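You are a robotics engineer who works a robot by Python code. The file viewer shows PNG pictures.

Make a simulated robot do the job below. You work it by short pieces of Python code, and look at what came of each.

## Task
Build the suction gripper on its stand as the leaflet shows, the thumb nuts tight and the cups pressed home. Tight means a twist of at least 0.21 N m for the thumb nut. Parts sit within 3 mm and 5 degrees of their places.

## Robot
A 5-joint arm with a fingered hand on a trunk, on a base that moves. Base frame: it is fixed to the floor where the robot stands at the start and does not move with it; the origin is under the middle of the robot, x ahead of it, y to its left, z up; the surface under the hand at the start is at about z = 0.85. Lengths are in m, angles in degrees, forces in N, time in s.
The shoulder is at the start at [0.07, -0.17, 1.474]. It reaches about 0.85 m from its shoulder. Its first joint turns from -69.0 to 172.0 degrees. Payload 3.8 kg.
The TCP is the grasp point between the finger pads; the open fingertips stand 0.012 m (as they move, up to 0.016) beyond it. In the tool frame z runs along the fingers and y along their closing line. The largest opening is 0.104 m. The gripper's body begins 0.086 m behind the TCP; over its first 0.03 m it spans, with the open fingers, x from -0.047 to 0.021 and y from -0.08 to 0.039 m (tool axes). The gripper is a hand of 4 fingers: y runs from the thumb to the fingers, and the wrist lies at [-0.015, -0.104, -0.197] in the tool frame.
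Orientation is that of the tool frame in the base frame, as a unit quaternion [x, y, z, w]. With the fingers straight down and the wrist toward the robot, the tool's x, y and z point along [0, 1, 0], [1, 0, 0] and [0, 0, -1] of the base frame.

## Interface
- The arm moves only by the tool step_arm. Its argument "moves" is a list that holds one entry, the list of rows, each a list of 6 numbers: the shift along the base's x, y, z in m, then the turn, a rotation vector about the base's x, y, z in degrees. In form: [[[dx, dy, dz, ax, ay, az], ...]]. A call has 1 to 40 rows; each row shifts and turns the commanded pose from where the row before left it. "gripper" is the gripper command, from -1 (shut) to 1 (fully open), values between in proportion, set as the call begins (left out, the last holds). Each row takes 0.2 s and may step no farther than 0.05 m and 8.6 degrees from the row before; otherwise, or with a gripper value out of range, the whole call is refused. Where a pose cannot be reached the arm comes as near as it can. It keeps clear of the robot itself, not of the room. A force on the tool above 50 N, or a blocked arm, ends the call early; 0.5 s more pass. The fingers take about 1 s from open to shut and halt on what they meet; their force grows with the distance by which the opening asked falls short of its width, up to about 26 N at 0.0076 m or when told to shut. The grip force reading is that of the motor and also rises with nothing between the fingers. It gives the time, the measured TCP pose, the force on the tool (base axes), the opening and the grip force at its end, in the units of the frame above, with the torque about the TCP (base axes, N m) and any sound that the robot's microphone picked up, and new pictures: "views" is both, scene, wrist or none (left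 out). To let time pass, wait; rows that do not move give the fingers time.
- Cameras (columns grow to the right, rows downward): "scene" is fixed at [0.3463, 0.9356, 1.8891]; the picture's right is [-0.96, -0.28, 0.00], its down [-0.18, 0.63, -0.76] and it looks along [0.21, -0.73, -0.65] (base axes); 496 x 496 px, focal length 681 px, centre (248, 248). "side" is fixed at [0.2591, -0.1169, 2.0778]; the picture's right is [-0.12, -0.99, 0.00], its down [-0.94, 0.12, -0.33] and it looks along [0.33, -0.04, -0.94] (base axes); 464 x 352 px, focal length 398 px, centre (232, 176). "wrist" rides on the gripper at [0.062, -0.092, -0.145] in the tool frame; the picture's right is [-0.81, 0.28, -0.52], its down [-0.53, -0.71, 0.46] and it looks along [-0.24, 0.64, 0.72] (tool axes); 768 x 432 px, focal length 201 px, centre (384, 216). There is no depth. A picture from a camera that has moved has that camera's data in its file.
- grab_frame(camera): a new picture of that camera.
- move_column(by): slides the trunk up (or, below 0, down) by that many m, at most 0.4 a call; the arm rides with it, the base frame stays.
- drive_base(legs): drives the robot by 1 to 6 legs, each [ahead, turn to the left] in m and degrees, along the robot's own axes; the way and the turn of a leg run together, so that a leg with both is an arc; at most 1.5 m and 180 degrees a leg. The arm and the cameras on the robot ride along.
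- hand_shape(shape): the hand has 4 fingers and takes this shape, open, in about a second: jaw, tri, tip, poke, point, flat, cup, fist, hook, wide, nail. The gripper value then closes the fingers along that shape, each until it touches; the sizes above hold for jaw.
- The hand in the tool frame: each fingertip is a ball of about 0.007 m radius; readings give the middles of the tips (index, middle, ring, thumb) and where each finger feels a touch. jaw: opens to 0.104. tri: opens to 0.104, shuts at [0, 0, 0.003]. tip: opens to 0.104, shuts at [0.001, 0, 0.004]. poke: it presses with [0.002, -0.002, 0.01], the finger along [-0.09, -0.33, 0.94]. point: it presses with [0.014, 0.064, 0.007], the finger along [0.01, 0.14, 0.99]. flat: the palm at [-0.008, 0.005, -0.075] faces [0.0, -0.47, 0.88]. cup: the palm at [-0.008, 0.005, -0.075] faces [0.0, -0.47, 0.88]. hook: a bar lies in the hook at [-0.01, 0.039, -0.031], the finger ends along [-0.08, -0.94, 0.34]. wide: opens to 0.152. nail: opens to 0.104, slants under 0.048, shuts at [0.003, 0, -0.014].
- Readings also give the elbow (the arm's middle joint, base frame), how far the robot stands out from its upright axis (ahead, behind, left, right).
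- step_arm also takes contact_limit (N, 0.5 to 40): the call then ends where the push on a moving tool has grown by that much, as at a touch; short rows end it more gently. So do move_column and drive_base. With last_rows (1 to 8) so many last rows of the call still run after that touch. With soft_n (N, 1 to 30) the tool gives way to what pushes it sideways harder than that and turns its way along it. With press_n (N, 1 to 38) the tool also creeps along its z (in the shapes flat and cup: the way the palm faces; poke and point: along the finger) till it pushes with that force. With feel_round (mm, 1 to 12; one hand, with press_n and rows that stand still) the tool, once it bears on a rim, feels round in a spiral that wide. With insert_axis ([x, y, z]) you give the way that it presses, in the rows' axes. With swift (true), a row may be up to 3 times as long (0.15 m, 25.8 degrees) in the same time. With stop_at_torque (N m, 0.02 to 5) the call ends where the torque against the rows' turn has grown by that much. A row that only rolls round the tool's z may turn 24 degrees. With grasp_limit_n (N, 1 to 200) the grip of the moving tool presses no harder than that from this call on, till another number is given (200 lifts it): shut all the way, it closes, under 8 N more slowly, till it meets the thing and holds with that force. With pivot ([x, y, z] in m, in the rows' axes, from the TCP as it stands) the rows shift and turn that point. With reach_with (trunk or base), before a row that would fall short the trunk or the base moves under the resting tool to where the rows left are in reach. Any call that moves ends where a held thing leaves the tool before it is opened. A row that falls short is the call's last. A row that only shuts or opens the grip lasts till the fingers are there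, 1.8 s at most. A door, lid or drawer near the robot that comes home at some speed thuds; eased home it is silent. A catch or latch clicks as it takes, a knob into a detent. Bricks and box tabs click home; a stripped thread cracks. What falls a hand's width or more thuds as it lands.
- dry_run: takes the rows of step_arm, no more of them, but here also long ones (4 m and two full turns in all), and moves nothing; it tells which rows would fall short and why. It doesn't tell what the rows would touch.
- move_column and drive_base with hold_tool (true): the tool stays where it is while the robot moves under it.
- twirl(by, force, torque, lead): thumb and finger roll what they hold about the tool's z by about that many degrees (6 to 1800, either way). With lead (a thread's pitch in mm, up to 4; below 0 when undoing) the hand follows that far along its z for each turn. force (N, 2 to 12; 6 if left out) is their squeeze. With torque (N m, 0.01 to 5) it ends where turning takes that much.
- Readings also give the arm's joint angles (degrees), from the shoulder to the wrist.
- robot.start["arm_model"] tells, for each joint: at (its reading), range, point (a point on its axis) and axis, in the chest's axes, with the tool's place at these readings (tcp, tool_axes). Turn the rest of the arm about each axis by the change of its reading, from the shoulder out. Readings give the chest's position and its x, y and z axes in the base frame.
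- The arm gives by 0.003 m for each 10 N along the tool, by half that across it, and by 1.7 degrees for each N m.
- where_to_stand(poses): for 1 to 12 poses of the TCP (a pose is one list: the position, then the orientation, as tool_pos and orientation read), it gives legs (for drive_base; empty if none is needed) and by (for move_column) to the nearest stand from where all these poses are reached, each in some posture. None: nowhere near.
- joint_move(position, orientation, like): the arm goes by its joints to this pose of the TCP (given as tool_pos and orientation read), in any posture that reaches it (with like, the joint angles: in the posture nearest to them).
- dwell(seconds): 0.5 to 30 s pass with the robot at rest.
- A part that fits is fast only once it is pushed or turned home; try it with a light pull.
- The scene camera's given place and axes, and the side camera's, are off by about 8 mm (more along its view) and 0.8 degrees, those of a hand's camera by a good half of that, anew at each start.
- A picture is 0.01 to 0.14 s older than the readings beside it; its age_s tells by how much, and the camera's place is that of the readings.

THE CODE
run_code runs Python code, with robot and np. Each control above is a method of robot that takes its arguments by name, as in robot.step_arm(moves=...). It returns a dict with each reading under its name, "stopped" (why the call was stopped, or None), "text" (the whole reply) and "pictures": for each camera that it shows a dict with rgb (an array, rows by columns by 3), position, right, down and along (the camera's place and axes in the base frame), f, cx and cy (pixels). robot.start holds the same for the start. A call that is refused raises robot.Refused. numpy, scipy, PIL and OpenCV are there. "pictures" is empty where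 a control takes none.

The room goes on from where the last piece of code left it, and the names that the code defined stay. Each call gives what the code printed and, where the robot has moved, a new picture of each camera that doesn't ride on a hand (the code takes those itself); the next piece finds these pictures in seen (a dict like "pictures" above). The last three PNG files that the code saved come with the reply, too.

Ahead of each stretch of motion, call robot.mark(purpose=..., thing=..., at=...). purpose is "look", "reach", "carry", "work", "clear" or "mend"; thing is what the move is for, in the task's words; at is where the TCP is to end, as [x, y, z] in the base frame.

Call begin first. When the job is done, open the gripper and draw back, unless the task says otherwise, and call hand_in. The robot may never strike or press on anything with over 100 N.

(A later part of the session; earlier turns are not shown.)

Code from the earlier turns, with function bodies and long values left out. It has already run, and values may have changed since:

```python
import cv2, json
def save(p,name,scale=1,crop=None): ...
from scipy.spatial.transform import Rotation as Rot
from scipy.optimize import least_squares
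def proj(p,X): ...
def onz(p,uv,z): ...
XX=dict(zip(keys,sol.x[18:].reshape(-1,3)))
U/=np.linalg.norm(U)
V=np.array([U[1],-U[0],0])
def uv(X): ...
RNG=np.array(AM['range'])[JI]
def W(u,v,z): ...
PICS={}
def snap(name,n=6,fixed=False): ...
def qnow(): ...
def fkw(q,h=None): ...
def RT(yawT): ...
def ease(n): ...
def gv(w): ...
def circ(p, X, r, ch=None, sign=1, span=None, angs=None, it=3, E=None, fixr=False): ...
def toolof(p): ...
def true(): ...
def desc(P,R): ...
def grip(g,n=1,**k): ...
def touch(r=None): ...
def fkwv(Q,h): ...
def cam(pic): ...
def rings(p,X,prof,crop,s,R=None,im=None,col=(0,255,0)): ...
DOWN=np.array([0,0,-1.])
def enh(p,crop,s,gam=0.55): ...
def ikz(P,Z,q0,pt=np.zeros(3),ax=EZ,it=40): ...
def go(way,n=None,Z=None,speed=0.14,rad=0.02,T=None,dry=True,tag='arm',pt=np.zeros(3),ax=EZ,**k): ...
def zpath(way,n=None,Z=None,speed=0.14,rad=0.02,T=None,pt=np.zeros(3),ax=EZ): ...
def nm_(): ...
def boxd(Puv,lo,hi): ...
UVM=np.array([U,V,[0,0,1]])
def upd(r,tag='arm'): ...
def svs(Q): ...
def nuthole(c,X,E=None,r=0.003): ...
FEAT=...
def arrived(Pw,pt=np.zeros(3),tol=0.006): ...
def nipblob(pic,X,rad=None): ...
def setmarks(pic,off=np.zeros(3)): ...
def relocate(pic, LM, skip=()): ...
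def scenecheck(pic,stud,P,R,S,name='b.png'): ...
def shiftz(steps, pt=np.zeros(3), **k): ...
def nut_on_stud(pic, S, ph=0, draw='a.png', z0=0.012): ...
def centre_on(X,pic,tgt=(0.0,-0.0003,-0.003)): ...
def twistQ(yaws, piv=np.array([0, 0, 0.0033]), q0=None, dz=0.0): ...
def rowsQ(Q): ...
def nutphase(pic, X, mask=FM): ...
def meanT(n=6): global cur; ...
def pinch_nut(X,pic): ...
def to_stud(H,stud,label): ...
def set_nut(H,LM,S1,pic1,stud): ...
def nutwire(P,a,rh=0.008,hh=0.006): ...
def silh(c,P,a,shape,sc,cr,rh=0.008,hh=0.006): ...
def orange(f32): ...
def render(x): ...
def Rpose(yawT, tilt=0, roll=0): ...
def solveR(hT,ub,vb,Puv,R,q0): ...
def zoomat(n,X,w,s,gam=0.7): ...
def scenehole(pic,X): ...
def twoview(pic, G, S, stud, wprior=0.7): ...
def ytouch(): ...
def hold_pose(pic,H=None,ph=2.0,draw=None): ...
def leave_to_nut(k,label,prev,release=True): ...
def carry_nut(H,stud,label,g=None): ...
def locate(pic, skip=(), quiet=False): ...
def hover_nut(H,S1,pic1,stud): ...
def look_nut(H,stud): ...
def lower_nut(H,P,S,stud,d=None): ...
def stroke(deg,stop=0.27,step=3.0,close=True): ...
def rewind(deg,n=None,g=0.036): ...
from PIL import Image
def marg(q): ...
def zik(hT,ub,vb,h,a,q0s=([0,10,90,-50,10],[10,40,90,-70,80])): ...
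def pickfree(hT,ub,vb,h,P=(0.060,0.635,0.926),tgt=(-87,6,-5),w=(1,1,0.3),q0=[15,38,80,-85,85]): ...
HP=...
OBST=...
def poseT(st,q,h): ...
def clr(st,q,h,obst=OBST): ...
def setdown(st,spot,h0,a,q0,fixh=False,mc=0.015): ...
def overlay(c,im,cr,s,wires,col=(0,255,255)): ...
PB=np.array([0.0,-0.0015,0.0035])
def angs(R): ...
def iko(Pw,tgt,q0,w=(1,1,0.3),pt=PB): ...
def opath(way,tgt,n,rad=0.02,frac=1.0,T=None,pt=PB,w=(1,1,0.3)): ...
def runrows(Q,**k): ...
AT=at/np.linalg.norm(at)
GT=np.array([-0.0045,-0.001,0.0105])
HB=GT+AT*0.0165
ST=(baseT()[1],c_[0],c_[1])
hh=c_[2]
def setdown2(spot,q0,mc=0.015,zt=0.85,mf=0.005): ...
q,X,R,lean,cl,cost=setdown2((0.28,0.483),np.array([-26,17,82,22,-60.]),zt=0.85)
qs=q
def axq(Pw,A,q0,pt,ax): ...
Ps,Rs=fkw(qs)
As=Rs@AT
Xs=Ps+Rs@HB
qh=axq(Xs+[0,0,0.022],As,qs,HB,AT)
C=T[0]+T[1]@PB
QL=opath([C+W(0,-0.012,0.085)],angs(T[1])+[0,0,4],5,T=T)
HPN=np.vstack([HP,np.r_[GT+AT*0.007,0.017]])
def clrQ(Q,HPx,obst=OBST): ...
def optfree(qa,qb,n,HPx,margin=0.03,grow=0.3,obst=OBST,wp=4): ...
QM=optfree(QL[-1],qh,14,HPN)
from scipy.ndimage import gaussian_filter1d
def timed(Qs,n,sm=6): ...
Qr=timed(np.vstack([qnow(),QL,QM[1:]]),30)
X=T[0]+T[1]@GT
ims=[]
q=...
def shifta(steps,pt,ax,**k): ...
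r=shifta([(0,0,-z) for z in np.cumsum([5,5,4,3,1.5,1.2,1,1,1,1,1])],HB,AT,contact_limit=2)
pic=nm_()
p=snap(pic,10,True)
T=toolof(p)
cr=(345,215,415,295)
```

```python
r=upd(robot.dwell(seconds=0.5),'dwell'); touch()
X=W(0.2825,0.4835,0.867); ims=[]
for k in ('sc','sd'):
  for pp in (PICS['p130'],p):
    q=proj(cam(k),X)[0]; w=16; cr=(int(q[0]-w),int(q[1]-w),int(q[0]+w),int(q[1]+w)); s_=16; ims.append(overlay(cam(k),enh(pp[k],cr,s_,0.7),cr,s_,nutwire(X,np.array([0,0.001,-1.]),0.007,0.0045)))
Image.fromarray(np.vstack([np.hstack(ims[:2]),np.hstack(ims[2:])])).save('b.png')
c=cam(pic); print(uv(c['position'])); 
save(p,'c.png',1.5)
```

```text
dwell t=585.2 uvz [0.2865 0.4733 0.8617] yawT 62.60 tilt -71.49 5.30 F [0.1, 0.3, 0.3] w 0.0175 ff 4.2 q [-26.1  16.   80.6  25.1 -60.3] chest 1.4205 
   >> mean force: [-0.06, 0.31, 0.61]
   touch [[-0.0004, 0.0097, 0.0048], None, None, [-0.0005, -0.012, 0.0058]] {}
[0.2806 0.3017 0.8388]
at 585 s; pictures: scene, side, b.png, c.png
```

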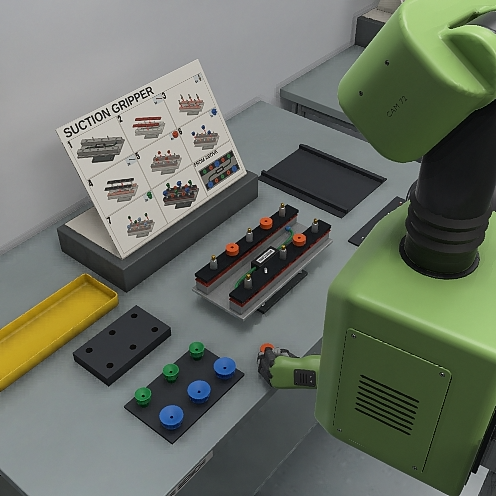

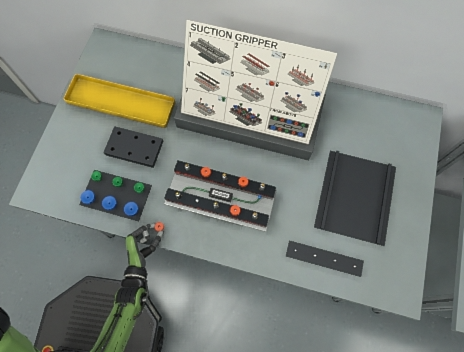

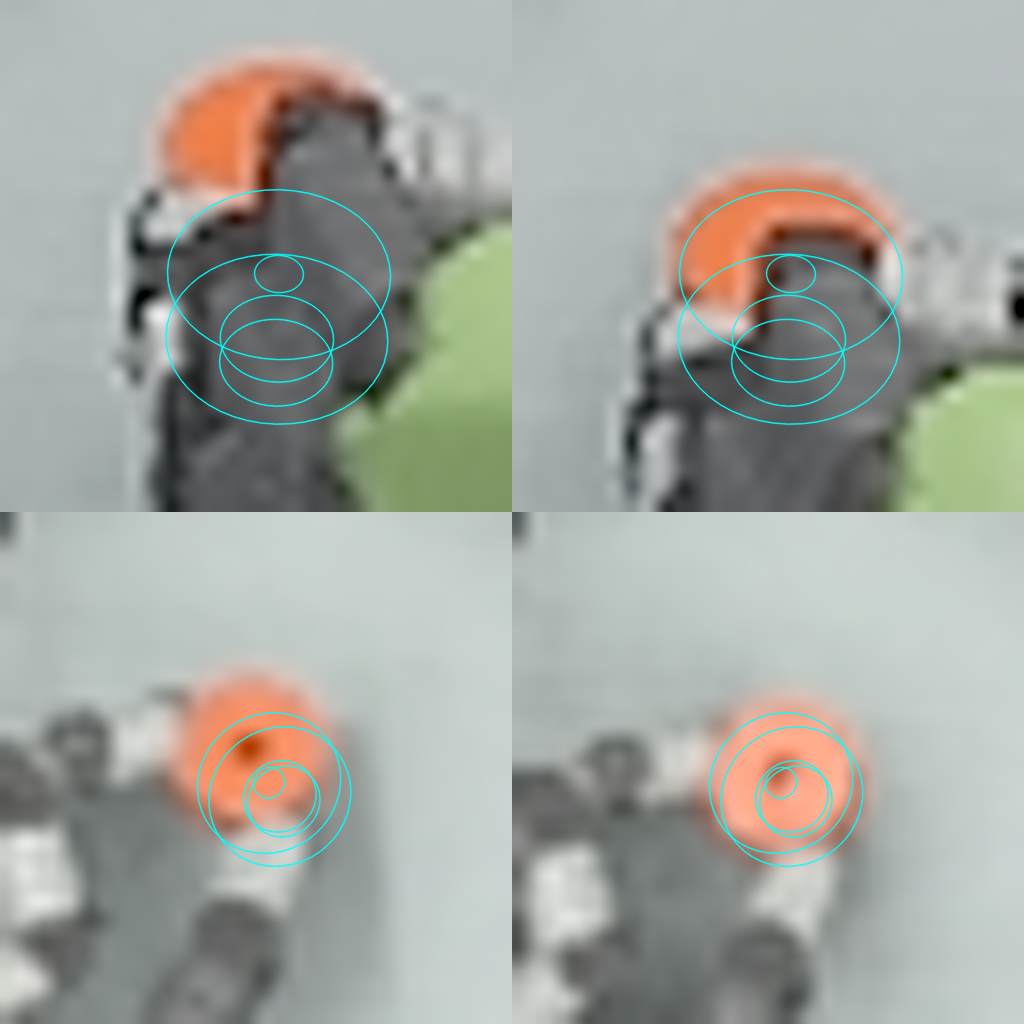

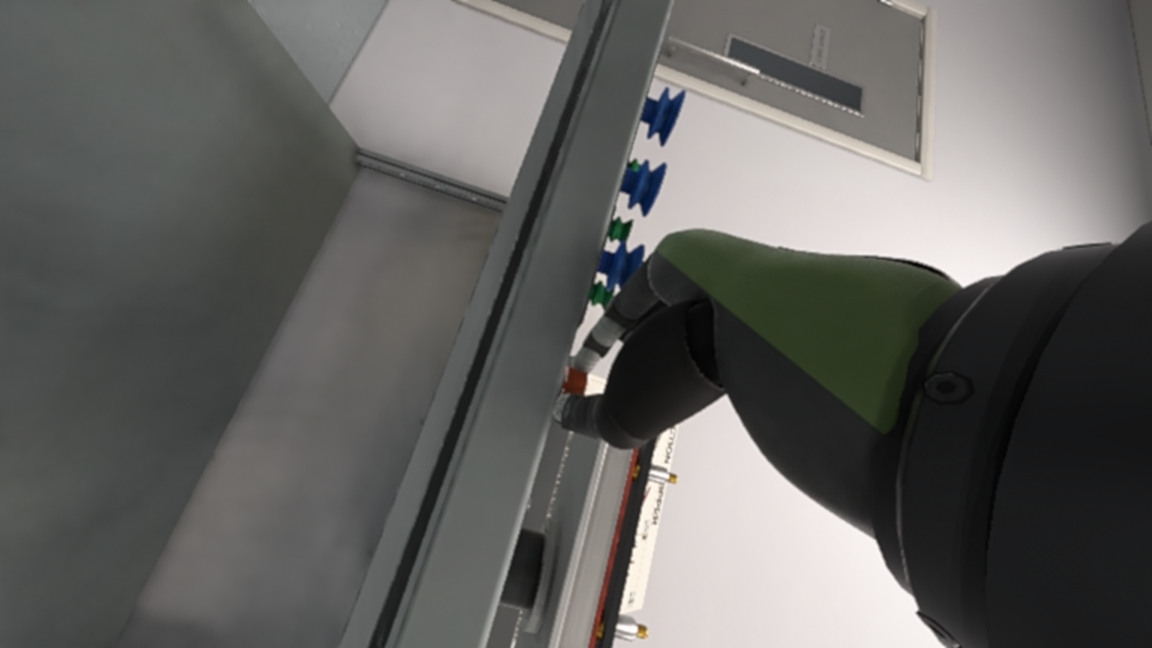

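```python
grip(gv(0.040),3); touch()
pic=nm_(); p=snap(pic,10,True)
ims=[]
for k in ('sc','sd'):
    q=proj(cam(k),X)[0]; w=16; cr=(int(q[0]-w),int(q[1]-w),int(q[0]+w),int(q[1]+w)); s_=16; ims.append(overlay(cam(k),enh(p[k],cr,s_,0.7),cr,s_,nutwire(X,np.array([0,0.001,-1.]),0.007,0.0045)))
Image.fromarray(np.hstack(ims)).save('b.png')
cr=(345,215,415,295); Image.fromarray(enh(p,cr,11,0.7)).save('a.png')
```

```text
grip t=586.9 uvz [0.2864 0.4734 0.8617] yawT 62.60 tilt -71.49 5.30 F [-1.2, -0.1, -0.3] w 0.0387 ff 0.1 q [-26.1  16.   80.6  25.1 -60.3] chest 1.4205 
   >> mean force: [0.08, -0.02, 0.13]
   tips [[0.0006, 0.0265, 0.0038], [-0.0082, -0.0037, -0.0473], [-0.025, -0.0066, -0.0553], [0.0, -0.0294, 0.003]] {}
   touch None {}
at 587 s; pictures: scene, side, b.png, a.png
```

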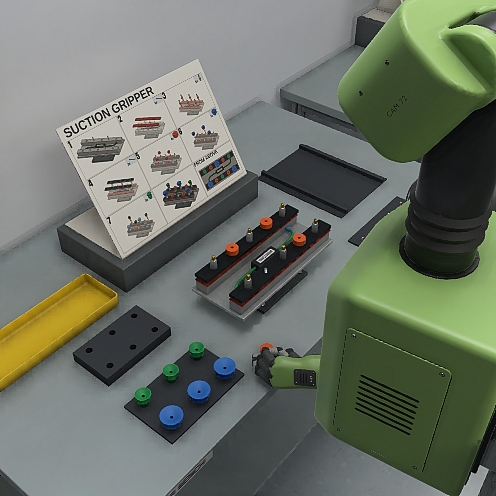

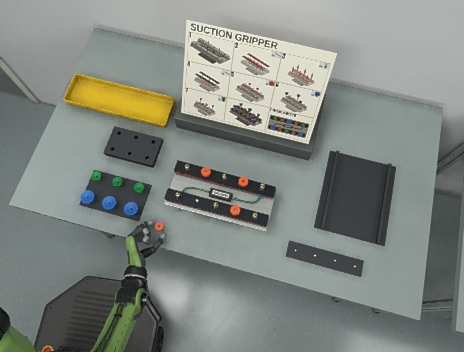

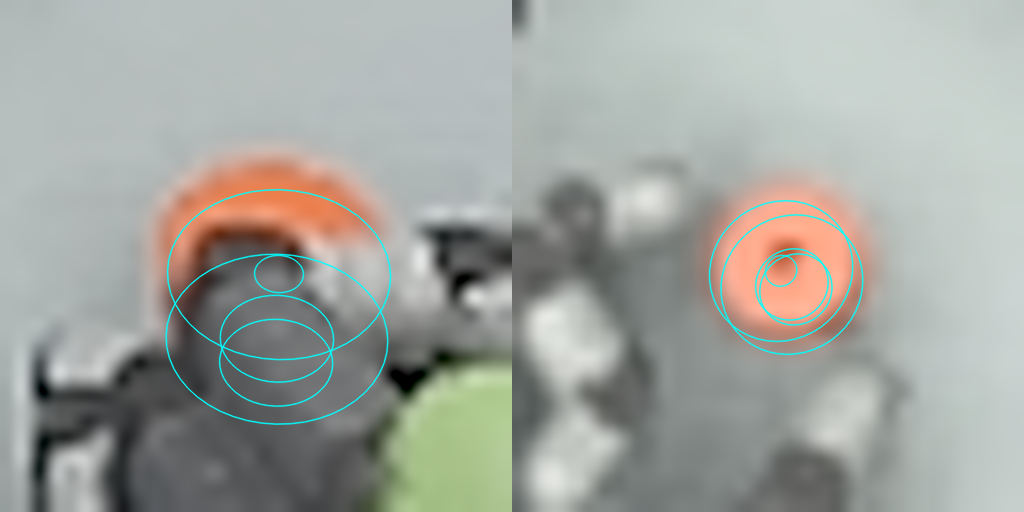

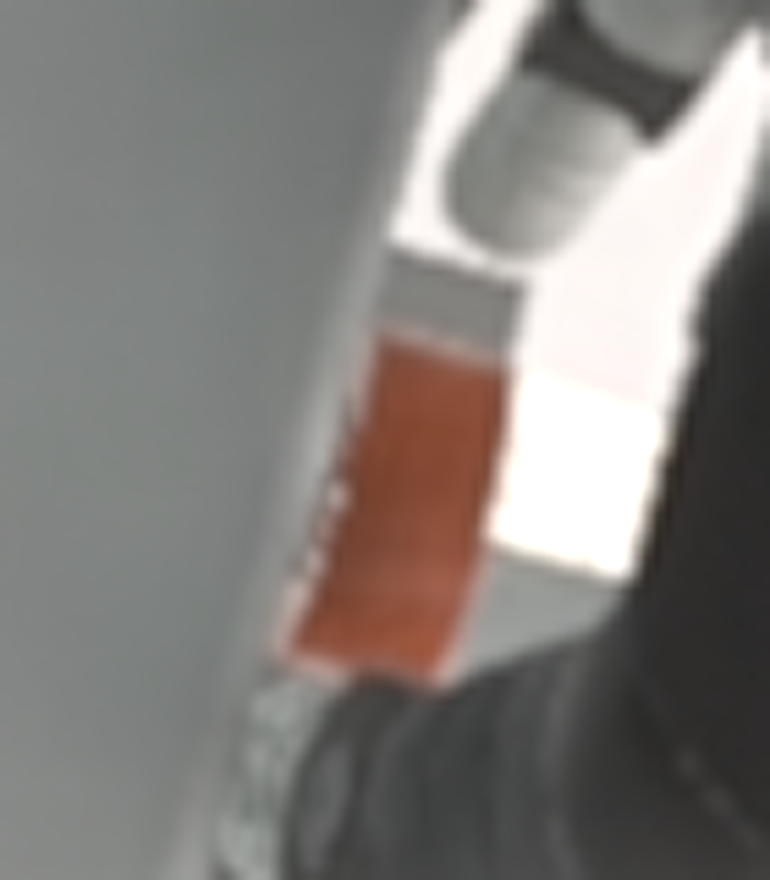

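```python
XN=W(0.281,0.485,0.867)
OB2=dict(OBST); OB2['nut']=((0.267,0.471,0.85),(0.295,0.499,0.868))
HPo=HP.copy(); HPo[0,1]=0.028; HPo[1,1]=-0.029; HPo[2,1]=0.04; HPo[5,1]=-0.042
q0=qnow(); Mp,Mr=fkw(q0); T=true(); dM=Mp-T[0]; print(uv(dM)*1000)
QL=ikz([Mp+[0,0,z] for z in (0.01,0.02,0.03)],np.tile(Mr@AT,(3,1)),q0,np.zeros(3),AT)
hov=XN+[0,0,0.032]
qh=ikz([hov+W(0,0.002,0)],[DOWN],np.array([-17,21,103,-54,35.]))[0]; print(qh.round(0),desc(*fkw(qh)))
QM=optfree(QL[-1],qh,10,HPo,margin=0.025,obst=OB2,wp=10)
Qr=timed(np.vstack([q0,QL,QM[1:]]),19,sm=5)
for q,c1,s1 in zip(Qr,clrQ(Qr,HPo,OB2).min(1),svs(Qr)): print(q.round(0),desc(*fkw(q)),(c1*1000).round(0),'sv %.1f'%s1)
```

```text
[-1.1748  0.7563  0.8761]
[-16.  23. 110. -62.  38.] uvz [0.281 0.487 0.899] yawT -17.54 tilt 0.00 -0.00
  rows wanted 17.9
[-27.  17.  84.  23. -59.] uvz [0.2844 0.4736 0.8751] yawT 63.31 tilt -71.35 5.28 [ 14.  70.  53.  13. 159.   6.] sv 1.9
[-29.  19.  88.  21. -58.] uvz [0.2845 0.4732 0.8882] yawT 63.99 tilt -70.57 5.68 [ 27.  71.  54.  15. 160.  13.] sv 2.0
[-31.  20.  92.  17. -53.] uvz [0.2852 0.4708 0.897 ] yawT 63.54 tilt -67.02 7.02 [ 35.  73.  56.  21. 163.  21.] sv 2.0
[-32.  22.  97.  11. -47.] uvz [0.2865 0.4672 0.9021] yawT 61.70 tilt -61.43 8.90 [ 39.  76.  59.  27. 166.  26.] sv 2.1
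[-33.  23. 101.   5. -40.] uvz [0.2881 0.4639 0.9063] yawT 58.85 tilt -55.34 10.64 [ 42.  78.  62.  33. 169.  30.] sv 2.1
[-34.  24. 104.  -1. -33.] uvz [0.2897 0.4613 0.9094] yawT 54.96 tilt -49.07 12.11 [ 44.  80.  63.  38. 171.  34.] sv 2.2
[-34.  25. 108.  -7. -26.] uvz [0.2912 0.4595 0.9115] yawT 50.08 tilt -42.81 13.20 [ 46.  80.  64.  41. 172.  38.] sv 2.2
[-34.  25. 110. -14. -19.] uvz [0.2923 0.4588 0.9126] yawT 44.40 tilt -36.73 13.85 [ 46.  79.  63.  43. 171.  40.] sv 2.2
[-33.  26. 112. -20. -12.] uvz [0.2929 0.4589 0.9129] yawT 38.12 tilt -30.94 14.00 [ 47.  77.  60.  44. 170.  42.] sv 2.2
[-32.  25. 113. -25.  -5.] uvz [0.293  0.4599 0.9127] yawT 31.49 tilt -25.52 13.65 [ 46.  73.  57.  46. 168.  42.] sv 2.1
[-30.  25. 114. -31.   1.] uvz [0.2926 0.4618 0.9117] yawT 24.71 tilt -20.56 12.83 [ 46.  69.  53.  48. 164.  41.] sv 2.1
[-28.  25. 114. -36.   8.] uvz [0.2918 0.4643 0.9103] yawT 17.98 tilt -16.11 11.59 [ 45.  64.  48.  50. 159.  38.] sv 2.1
[-26.  25. 114. -41.  13.] uvz [0.2906 0.4673 0.9088] yawT 11.46 tilt -12.19 10.04 [ 44.  56.  43.  52. 155.  36.] sv 2.2
[-25.  24. 114. -46.  19.] uvz [0.289  0.4708 0.9068] yawT 5.26 tilt -8.86 8.26 [ 43.  48.  34.  55. 151.  33.] sv 2.2
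[-23.  24. 113. -50.  24.] uvz [0.2873 0.4744 0.905 ] yawT -0.51 tilt -6.09 6.40 [ 42.  40.  26.  59. 147.  30.] sv 2.3
[-21.  23. 113. -54.  28.] uvz [0.2855 0.478  0.9031] yawT -5.76 tilt -3.88 4.53 [ 41.  33.  19.  62. 145.  28.] sv 2.3
[-19.  23. 112. -57.  32.] uvz [0.2836 0.4816 0.9011] yawT -10.40 tilt -2.20 2.78 [ 40.  27.  12.  60. 143.  26.] sv 2.4
[-18.  23. 111. -60.  35.] uvz [0.2821 0.4846 0.8998] yawT -14.36 tilt -0.92 1.25 [ 40.  22.   8.  58. 142.  25.] sv 2.4
[-16.  23. 110. -62.  38.] uvz [0.281 0.487 0.899] yawT -17.54 tilt 0.00 -0.00 [ 39.  19.   5.  57. 142.  24.] sv 2.5
at 587 s; pictures: none, as the robot has not moved
```

```python
robot.mark(purpose='mend',thing='thumb nut',at=list(map(float,XN)))
r=runrows(Qr,grasp_limit_n=200); print(r['stopped'])
pic=nm_(); p=snap(pic,10,True); T=toolof(p); print(pic,desc(*T))
c=cam(pic); X=XN.copy()
im,cr=zoomat(pic,X,45,11); Image.fromarray(im).save('a.png'); save(p,'c.png',1.5)
```

```text
arm t=591.3 uvz [0.2818 0.4863 0.8989] yawT -17.54 tilt 0.06 0.15 F [0.2, -0.3, -0.3] w 0.0387 ff 0.1 q [-16.4  22.6 110.3 -61.7  37.7] chest 1.4205 
None
p133 uvz [0.283  0.4856 0.8979] yawT -17.56 tilt 0.08 0.08
at 591 s; pictures: scene, side, a.png, c.png
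```

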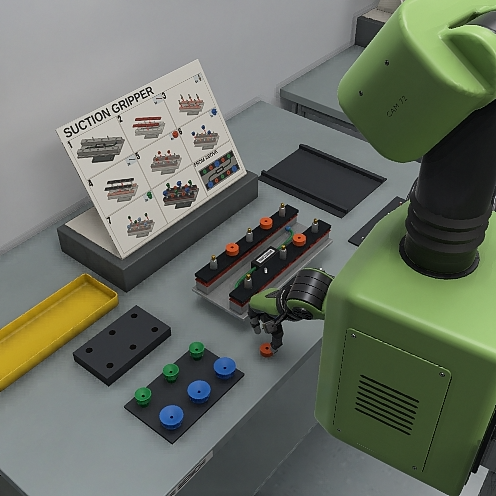

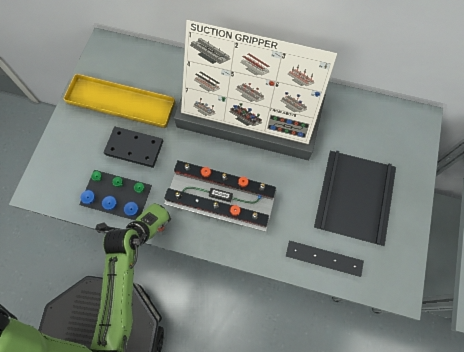

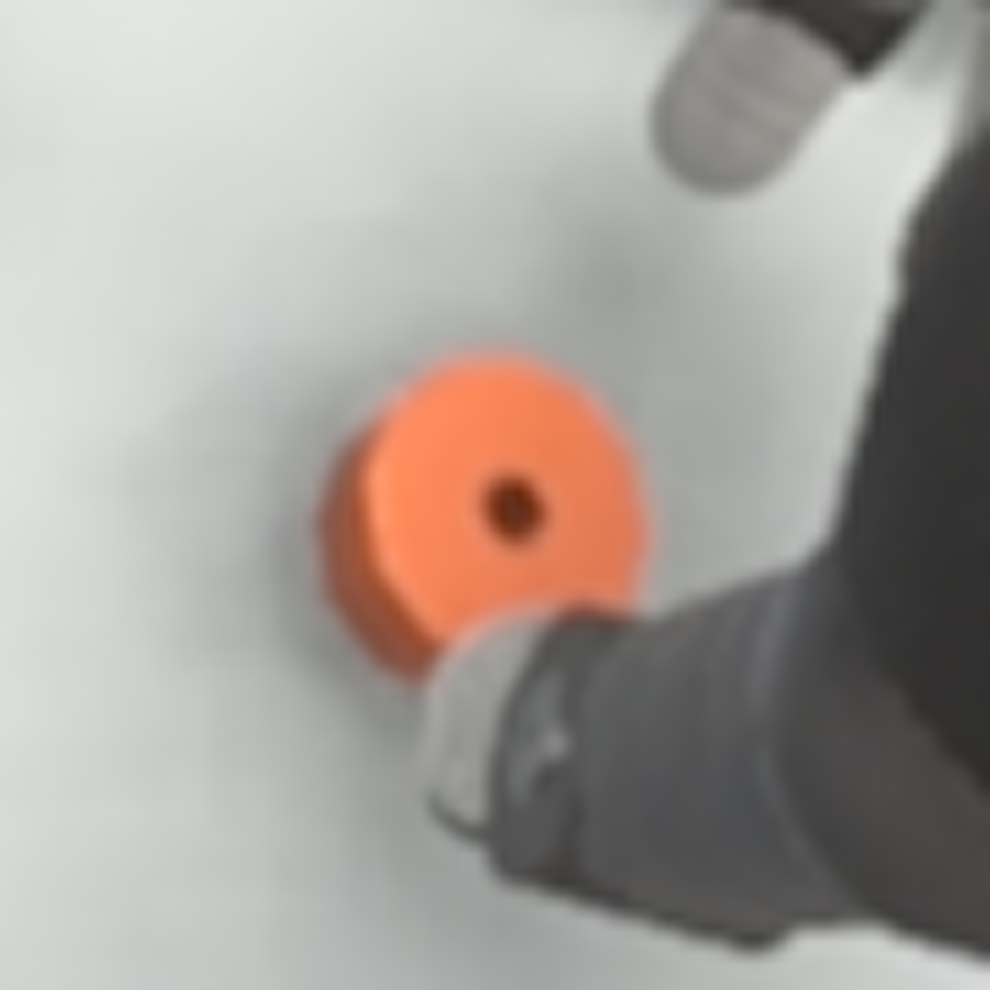

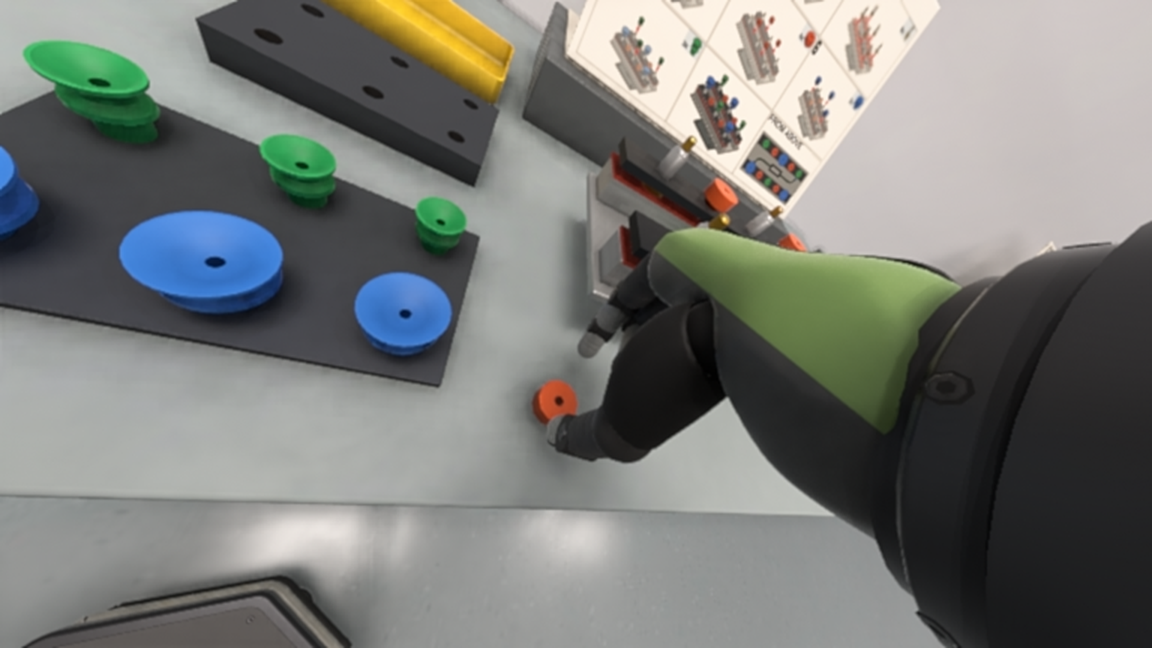

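```python
PC2=pic
X=onz(c,np.array([cr[0]+513/11,cr[1]+510/11]),0.867)
for _ in range(2): X,rr,e=nuthole(c,X)
print(uv(X),rr,e)
d=c['position']-X; a0=np.degrees(np.arctan2(d@U,d@V))
Xo,ro,eo=circ(c,X,0.0137,ch=[-1,0.5,0.5],span=0.002,angs=a0+np.arange(95,250,4)); print('outer',uv(Xo),ro,eo)
for k in ('b2','g2','b1','g1'):
    Xh=XX[k[0]+'h'+k[1]].copy()
    for _ in range(2): Xh,rr,e=circ(c,Xh,0.0027,ch=[0,1,1],span=0.0025)
    print(k,((uv(Xh)-uv(XX[k[0]+'h'+k[1]]))*1000).round(1),uv(Xh),rr,e)
Image.fromarray(rings(c,X,[(0.003,0),(0.0139,0),(0.0139,-0.0105)],cr,11,im=enh(p,cr,11,0.8))).save('a.png')
```

```text
[0.2801 0.4846 0.867 ] 0.0028340352420860213 0.03216132369558461
outer [0.2796 0.4853 0.867 ] 0.01291284647518922 0.07588327762485594
b2 [ 0.7 -1.6  0. ] [0.3778 0.5098 0.8784] 0.002541384045971305 0.0294933073301622
g2 [ 0.2 -1.5  0. ] [0.3779 0.5819 0.8785] 0.0022753375819419505 0.09186932545835153
b1 [ 0.5 -1.6  0. ] [0.4499 0.5097 0.8785] 0.002669077075639637 0.04914032695484322
g1 [ 0.4 -2.   0. ] [0.4497 0.5812 0.8791] 0.0024943538970538556 0.04929543170203261
at 591 s; pictures: a.png
```

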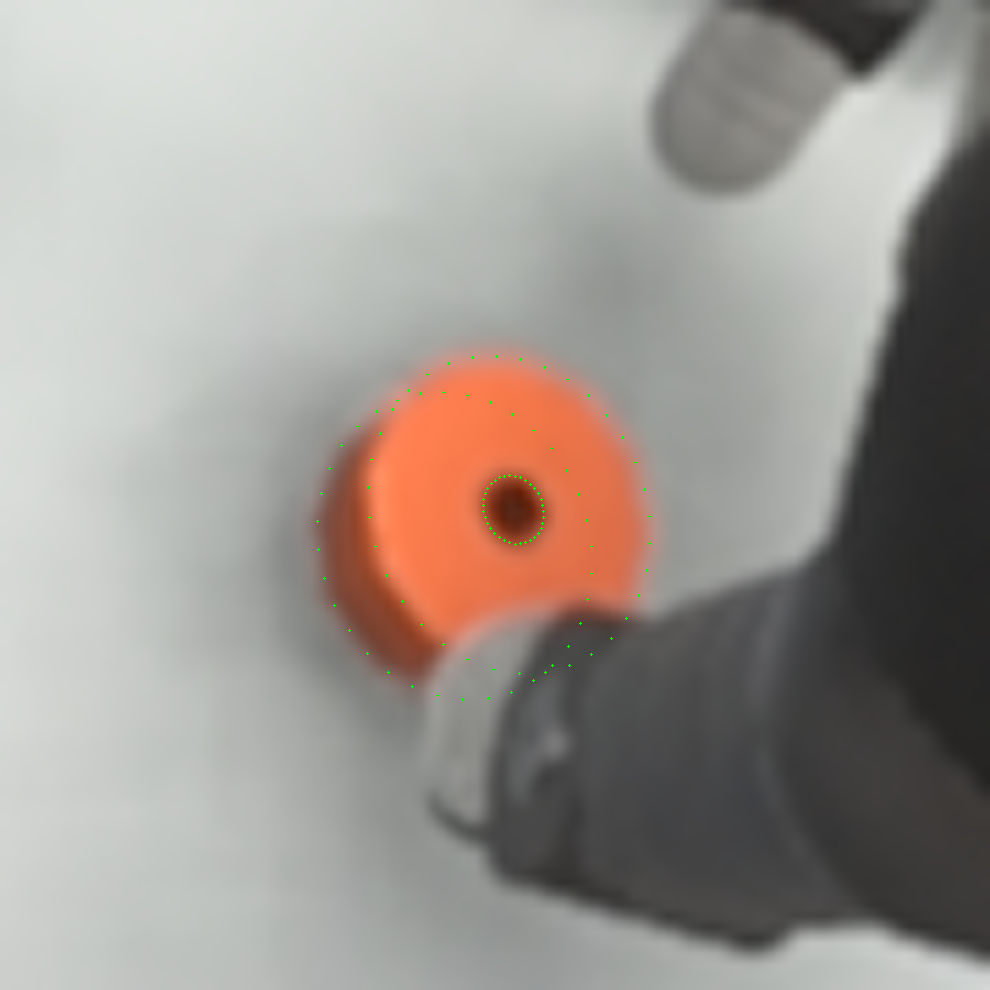

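```python
H=pinch_nut(X+[0,0,0.0003],pic); touch(); pic=nm_(); p=snap(pic,8,True); H=hold_pose(pic,H,draw='a.png')
Xn=W(*FEAT['Na']); print(zik(*ST,hh,FEAT['Na']))
```

```text
arm t=592.5 uvz [0.2797 0.4861 0.8642] yawT -15.85 tilt 0.05 -0.10 F [-0.7, 0.1, -0.1] w 0.0387 ff 0.1 q [-16.1  21.1 103.3 -54.6  35.2] chest 1.4205 
grip t=594.2 uvz [0.2796 0.486  0.8644] yawT -15.85 tilt 0.05 -0.10 F [-0.1, 0.6, 0.8] w 0.022 ff 21.6 q [-16.1  21.1 103.4 -54.6  35.3] chest 1.4205 
   >> mean force: [-0.03, 0.05, 0.03]
   tips [[0.0001, 0.0165, 0.0029], [-0.0088, -0.0039, -0.0565], [-0.0252, -0.0065, -0.063], [-0.0006, -0.0175, 0.0024]] {'touch': [[0.0001, 0.0128, 0.003], None, None, [-0.0005, -0.0125, 0.0015]]}
  nut hole in tool [-0.7   0.83 -3.  ] r 2.96 e 0.06
  top in tool [-0.38  0.39 -3.69]
   touch [[0.0001, 0.0128, 0.003], None, None, [-0.0005, -0.0125, 0.0015]] {}
  nut hole in tool [-0.36  0.39 -3.69] r 2.95 e 0.05
  top in tool [-0.36  0.39 -3.69]
(array([  1.7734,  31.8754,  98.982 , -81.189 ,  61.3282]), np.float64(-48.881460648288446), np.float64(33.81097969605753), np.float64(2.5499998845823853e-05))
at 594 s; pictures: scene, side, a.png
```

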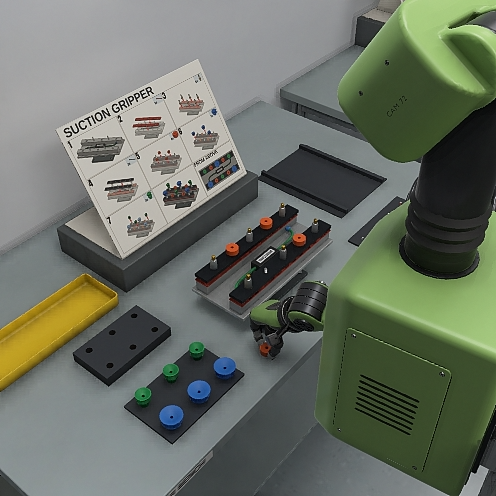

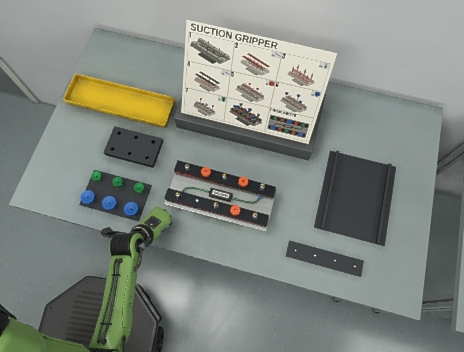

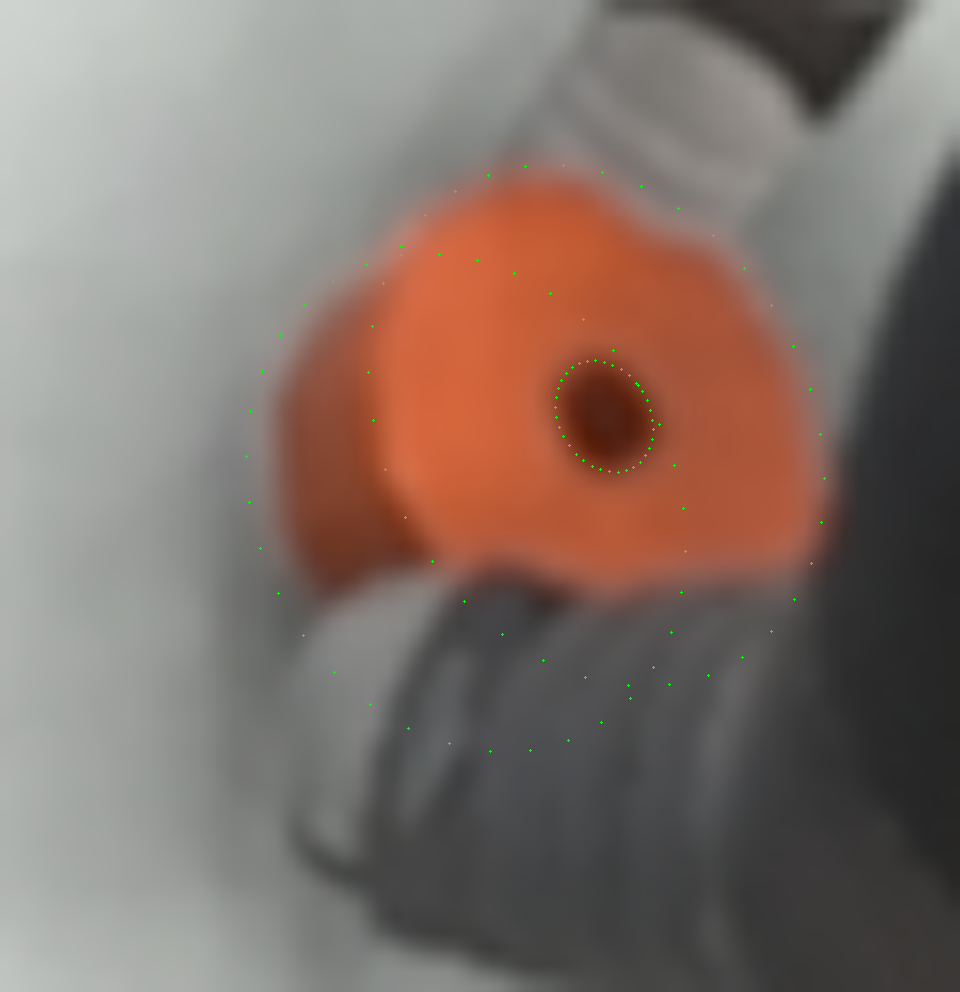

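```python
X=W(*FEAT['Na']); robot.mark(purpose='carry',thing='thumb nut',at=list(map(float,X+[0,0,0.012])))
R=RT(-52); top=X-R[:,0]*0.016+[0,0,0.040]; T=toolof(p); t0=T[0]+T[1]@H[0]; a=uv(t0); b=uv(top); print(a,b)
way=[t0+[0,0,0.04],W(0.235,0.50,1.0),W(b[0]+0.02,b[1]-0.02,1.008),top]
rows,Q=zpath(way,None,None,0.15,0.025,T,H[0]); HPn=np.vstack([HP,[0,0,0.005,0.016]])
print(len(rows),(clrQ(Q,HPn).min(1)[:,1:3]*1000).round(0).T)
go(way,speed=0.15,rad=0.025,pt=H[0],T=T); touch(); arrived(top,H[0])
pic1=nm_(); p=snap(pic1,12,True); H=hold_pose(pic1,H); S1=locate(pic1)(X); print(pic1,desc(*toolof(p)),uv(S1))
save(p,'c.png',1.5)
im,cr=zoomat(pic1,X,45,11); Image.fromarray(im).save('a.png')
```

```text
[0.2796 0.4852 0.8687] [0.1678 0.5589 0.9983]
8 [[18. 15. 12. 21. 27. 12.  0. -6.]
 [10. 19. 34. 50. 65. 67. 66. 60.]]
arm t=596.7 uvz [0.1661 0.5621 0.9957] yawT -58.13 tilt -0.34 -0.03 F [-0.2, 0.1, -0.4] w 0.0213 ff 20.3 q [  3.7  34.1 103.9 -92.8  67.9] chest 1.4205 
   touch [[-0.0004, 0.0133, 0.0034], None, None, [0.0026, -0.0132, 0.0028]] {}
  nut hole in tool [ 0.82  0.34 -3.69] r 2.85 e 0.06
  top in tool [ 0.79  0.39 -3.62]
  locate {'Fa': [0.03, 0.06], 'Fb': [-0.09, -0.14], 'Na': [0.11, 0.08]} off [-0.37 -1.06 -1.45] yaw -0.05
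p136 uvz [0.1683 0.5602 0.9936] yawT -58.27 tilt -0.17 0.01 [0.1773 0.5705 0.9568]
at 597 s; pictures: scene, side, c.png, a.png
```

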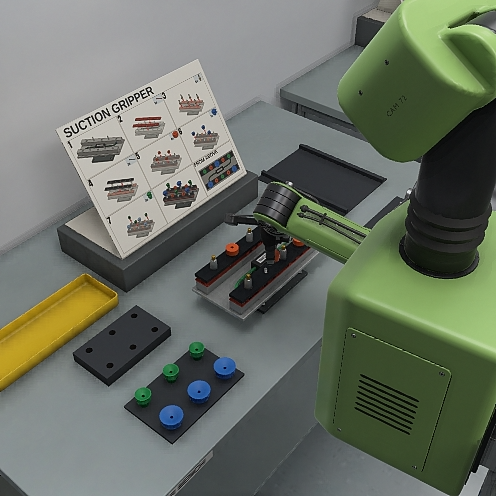

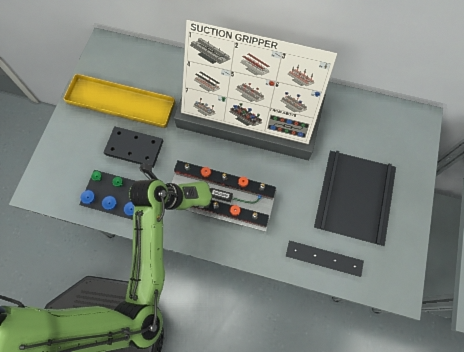

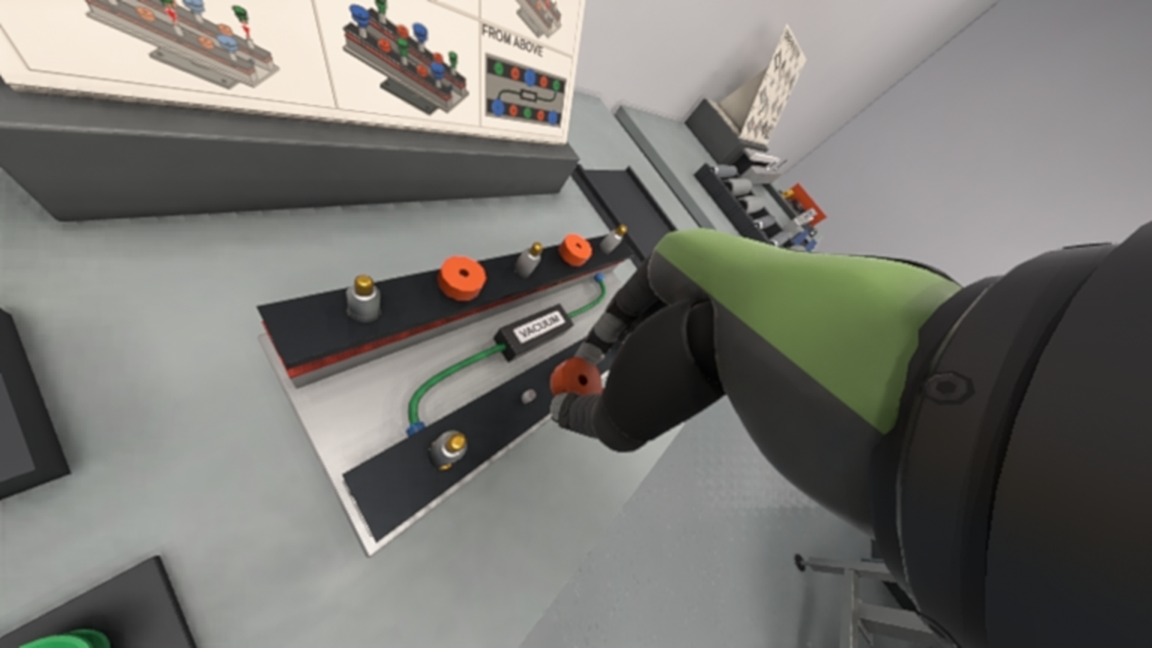

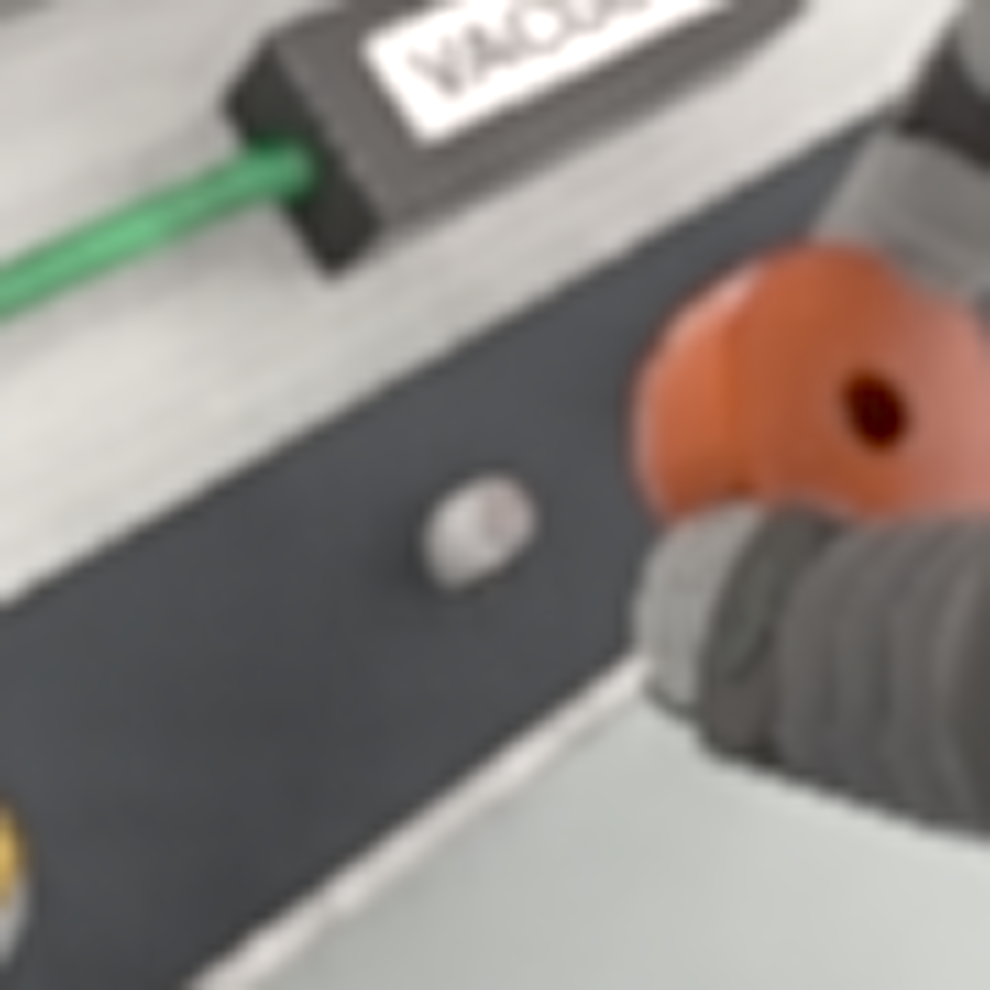

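```python
c=cam(pic1); Lf=locate(pic1); T=toolof(p)
ims=[]
for n in ('N0','F0','F1','F2'):
    X0=Lf(W(*FEAT[n])); q=nipblob(pic1,X0-[0,0,0.004]); d=X0-c['position']; d/=-d[2]
    print(n,[(z,(uv(onz(c,q,X0[2]-z)-X0)[:2]*1000).round(2)) for z in (0.0035,0.0045,0.0055)],uv(d).round(2))
    qq=proj(c,X0)[0]; cr=(int(qq[0])-20,int(qq[1])-14,int(qq[0])+14,int(qq[1])+22); ims.append(rings(c,X0,[(0.00375,-0.002),(0.007,-0.015),(0.007,-0.032)],cr,14,im=enh(p,cr,14,0.7)))
Image.fromarray(np.vstack([np.hstack(ims[:2]),np.hstack(ims[2:])])).save('a.png')
cr=(345,228,412,290); im=enh(p,cr,15,0.8); im=rings(c,T[0]+T[1]@H[0],[(0.003,0),(0.0139,0),(0.0139,0.0105)],cr,15,im=im,R=T[1]); im=rings(c,S1,[(0.0029,0),(0.0029,-0.0095)],cr,15,im=im); Image.fromarray(im).save('b.png')
```

```text
locate {'Fa': [0.03, 0.06], 'Fb': [-0.09, -0.14], 'Na': [0.11, 0.08]} off [-0.37 -1.06 -1.45] yaw -0.05
N0 [(0.0035, array([-0.9 , -0.08])), (0.0045, array([-1.16, -0.06])), (0.0055, array([-1.42, -0.04]))] [-0.26  0.02 -1.  ]
F0 [(0.0035, array([0.12, 0.74])), (0.0045, array([-0.13,  1.34])), (0.0055, array([-0.38,  1.95]))] [-0.25  0.61 -1.  ]
F1 [(0.0035, array([-0.09, -0.28])), (0.0045, array([-1.08,  0.32])), (0.0055, array([-2.07,  0.92]))] [-1.01  0.61 -1.  ]
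F2 [(0.0035, array([-1.26, -0.46])), (0.0045, array([-3.  ,  0.14])), (0.0055, array([-4.74,  0.74]))] [-1.77  0.62 -1.  ]
at 597 s; pictures: a.png, b.png
```

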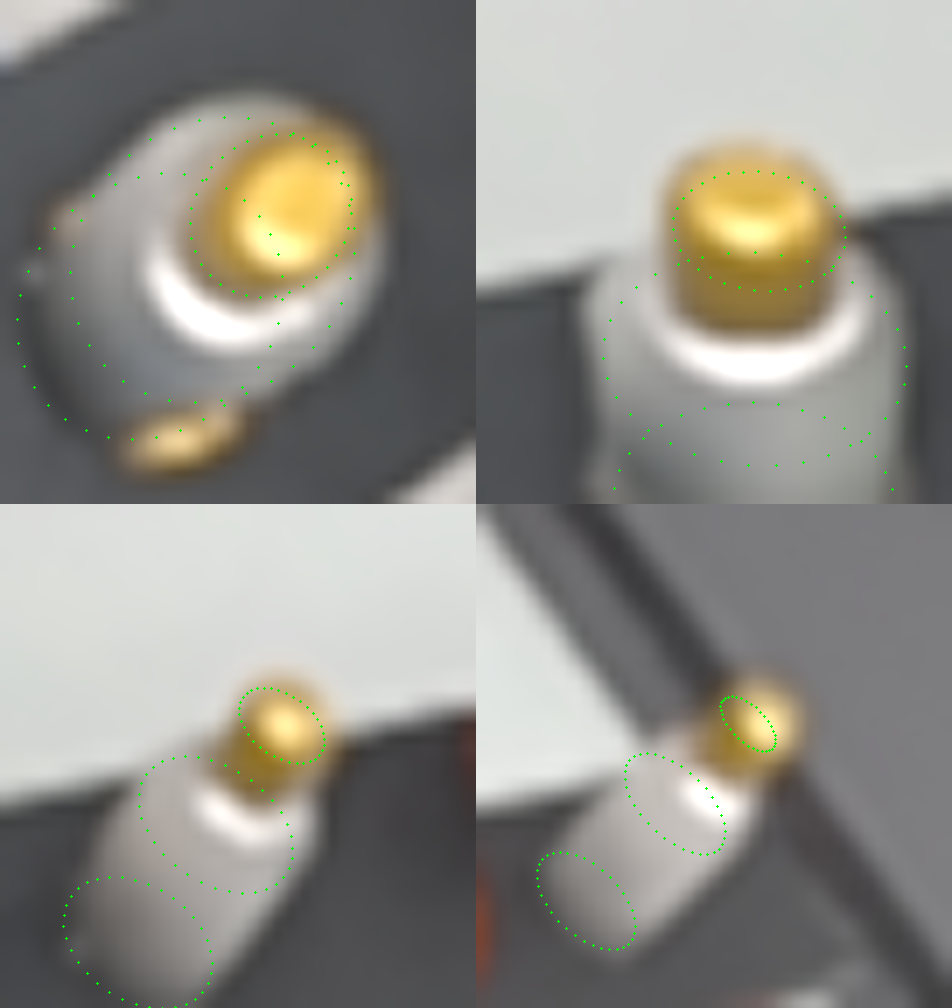

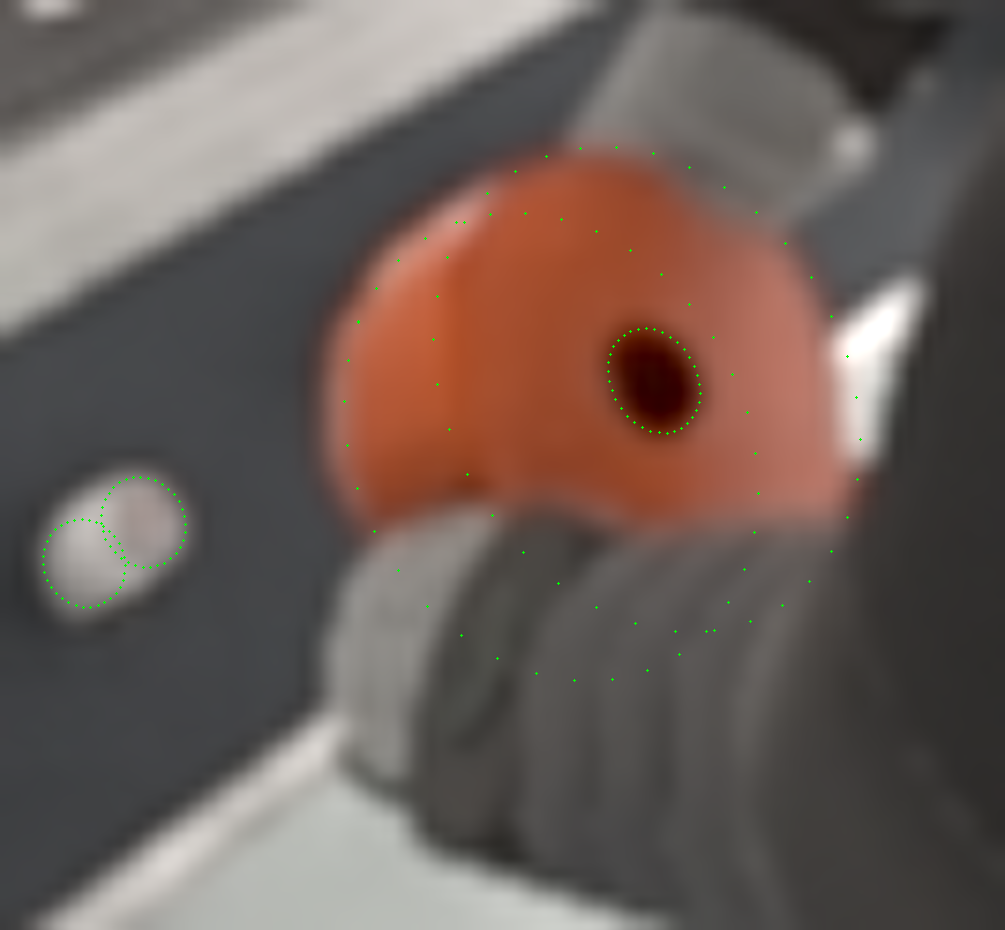

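```python
def fit_nut(pic,G,tilt=(0,0),th=0.011,fitth=False,draw=None):
    p=PICS[pic]; c=cam(pic); Pt,Rt=toolof(p); im=p['f32']; o=Rt.T@(c['position']-Pt); a0=np.arctan2(o[1],o[0])
    from scipy.ndimage import map_coordinates
    og=orange(im); og=(im[...,0]-0.5*(im[...,1]+im[...,2]))
    def model(x):
        Rn=Rot.from_rotvec(np.radians([x[2],x[3],0])).as_matrix(); G_=G+np.array([x[0],x[1],0])/1000
        def ring(r,d,a): return Pt+(G_+np.c_[r*np.cos(a),r*np.sin(a),np.full(len(a),d)]@Rn.T)@Rt.T
        r=x[4]/1000; t=x[5]/1000
        return [ring(r,0,np.radians(np.r_[35:70:4,128:205:4])),ring(r,t,np.radians(np.r_[-28:25:3])),ring(0.003,0,np.radians(np.r_[0:360:20])),ring(r,0,np.radians(np.r_[-35:15:3]))]
    x=np.array([0,0,*tilt,13.7,th*1000.])
    for it in range(4):
        obs=[]
        for k,Xs in enumerate(model(x)):
            q=proj(c,Xs); ctr=proj(c,Pt+Rt@(G+[0,0,(0,x[5]/1000,0,0)[k]]))[0]; n=q-ctr; n/=np.linalg.norm(n,axis=1)[:,None]; s=np.linspace(-2.5,2.5,41)
            pp=q[:,None]+n[:,None]*s[None,:,None]-0.5; g=map_coordinates(og if k<2 else im[...,0]+im[...,1],[pp[...,1],pp[...,0]],order=3)
            dg=np.gradient(g,axis=1); dg=-dg if k<2 else dg if k==2 else np.abs(dg); w=np.clip(dg-0.6*dg.max(1,keepdims=True),0,None)+1e-9; e=(w*s).sum(1)/w.sum(1); obs.append((q+n*e[:,None],n))
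        def f(x):
            return np.r_[np.concatenate([((proj(c,Xs)-o_)*n).sum(1)*wt for Xs,(o_,n),wt in zip(model(x),obs,(1,1,1,0.6))]),(x[5]-th*1000)*(0.01 if fitth else 20),(x[4]-13.7)*0.5]
        s=least_squares(f,x,loss='soft_l1',f_scale=0.3); x=s.x
    print(pic,'d %.2f %.2f tilt %.1f %.1f r %.2f th %.2f'%tuple(x),'res %.2f'%np.median(np.abs(s.fun)))
    if draw:
        cr=(355,228,412,285); I_=enh(p,cr,15,0.8)
        for o_,n in obs:
            for a in o_: cv2.circle(I_,tuple(((a-cr[:2])*15).astype(int)),2,(255,255,0),-1)
        for Xs in model(x):
            for a in proj(c,Xs): cv2.circle(I_,tuple(((a-cr[:2])*15).astype(int)),2,(0,255,255),-1)
        Image.fromarray(I_).save(draw)
    return x
x1=fit_nut('p135',np.array([-0.00036,0.00039,-0.00369]),fitth=True,draw='a.png')
x2=fit_nut(pic1,H[0],tilt=(0,8),th=x1[5]/1000,draw='b.png')
```

```text
p135 d 0.11 0.15 tilt 2.1 -2.8 r 13.29 th 11.71 res 0.11
p136 d 0.18 0.02 tilt 0.9 2.9 r 13.58 th 11.71 res 0.16
at 597 s; pictures: a.png, b.png
```

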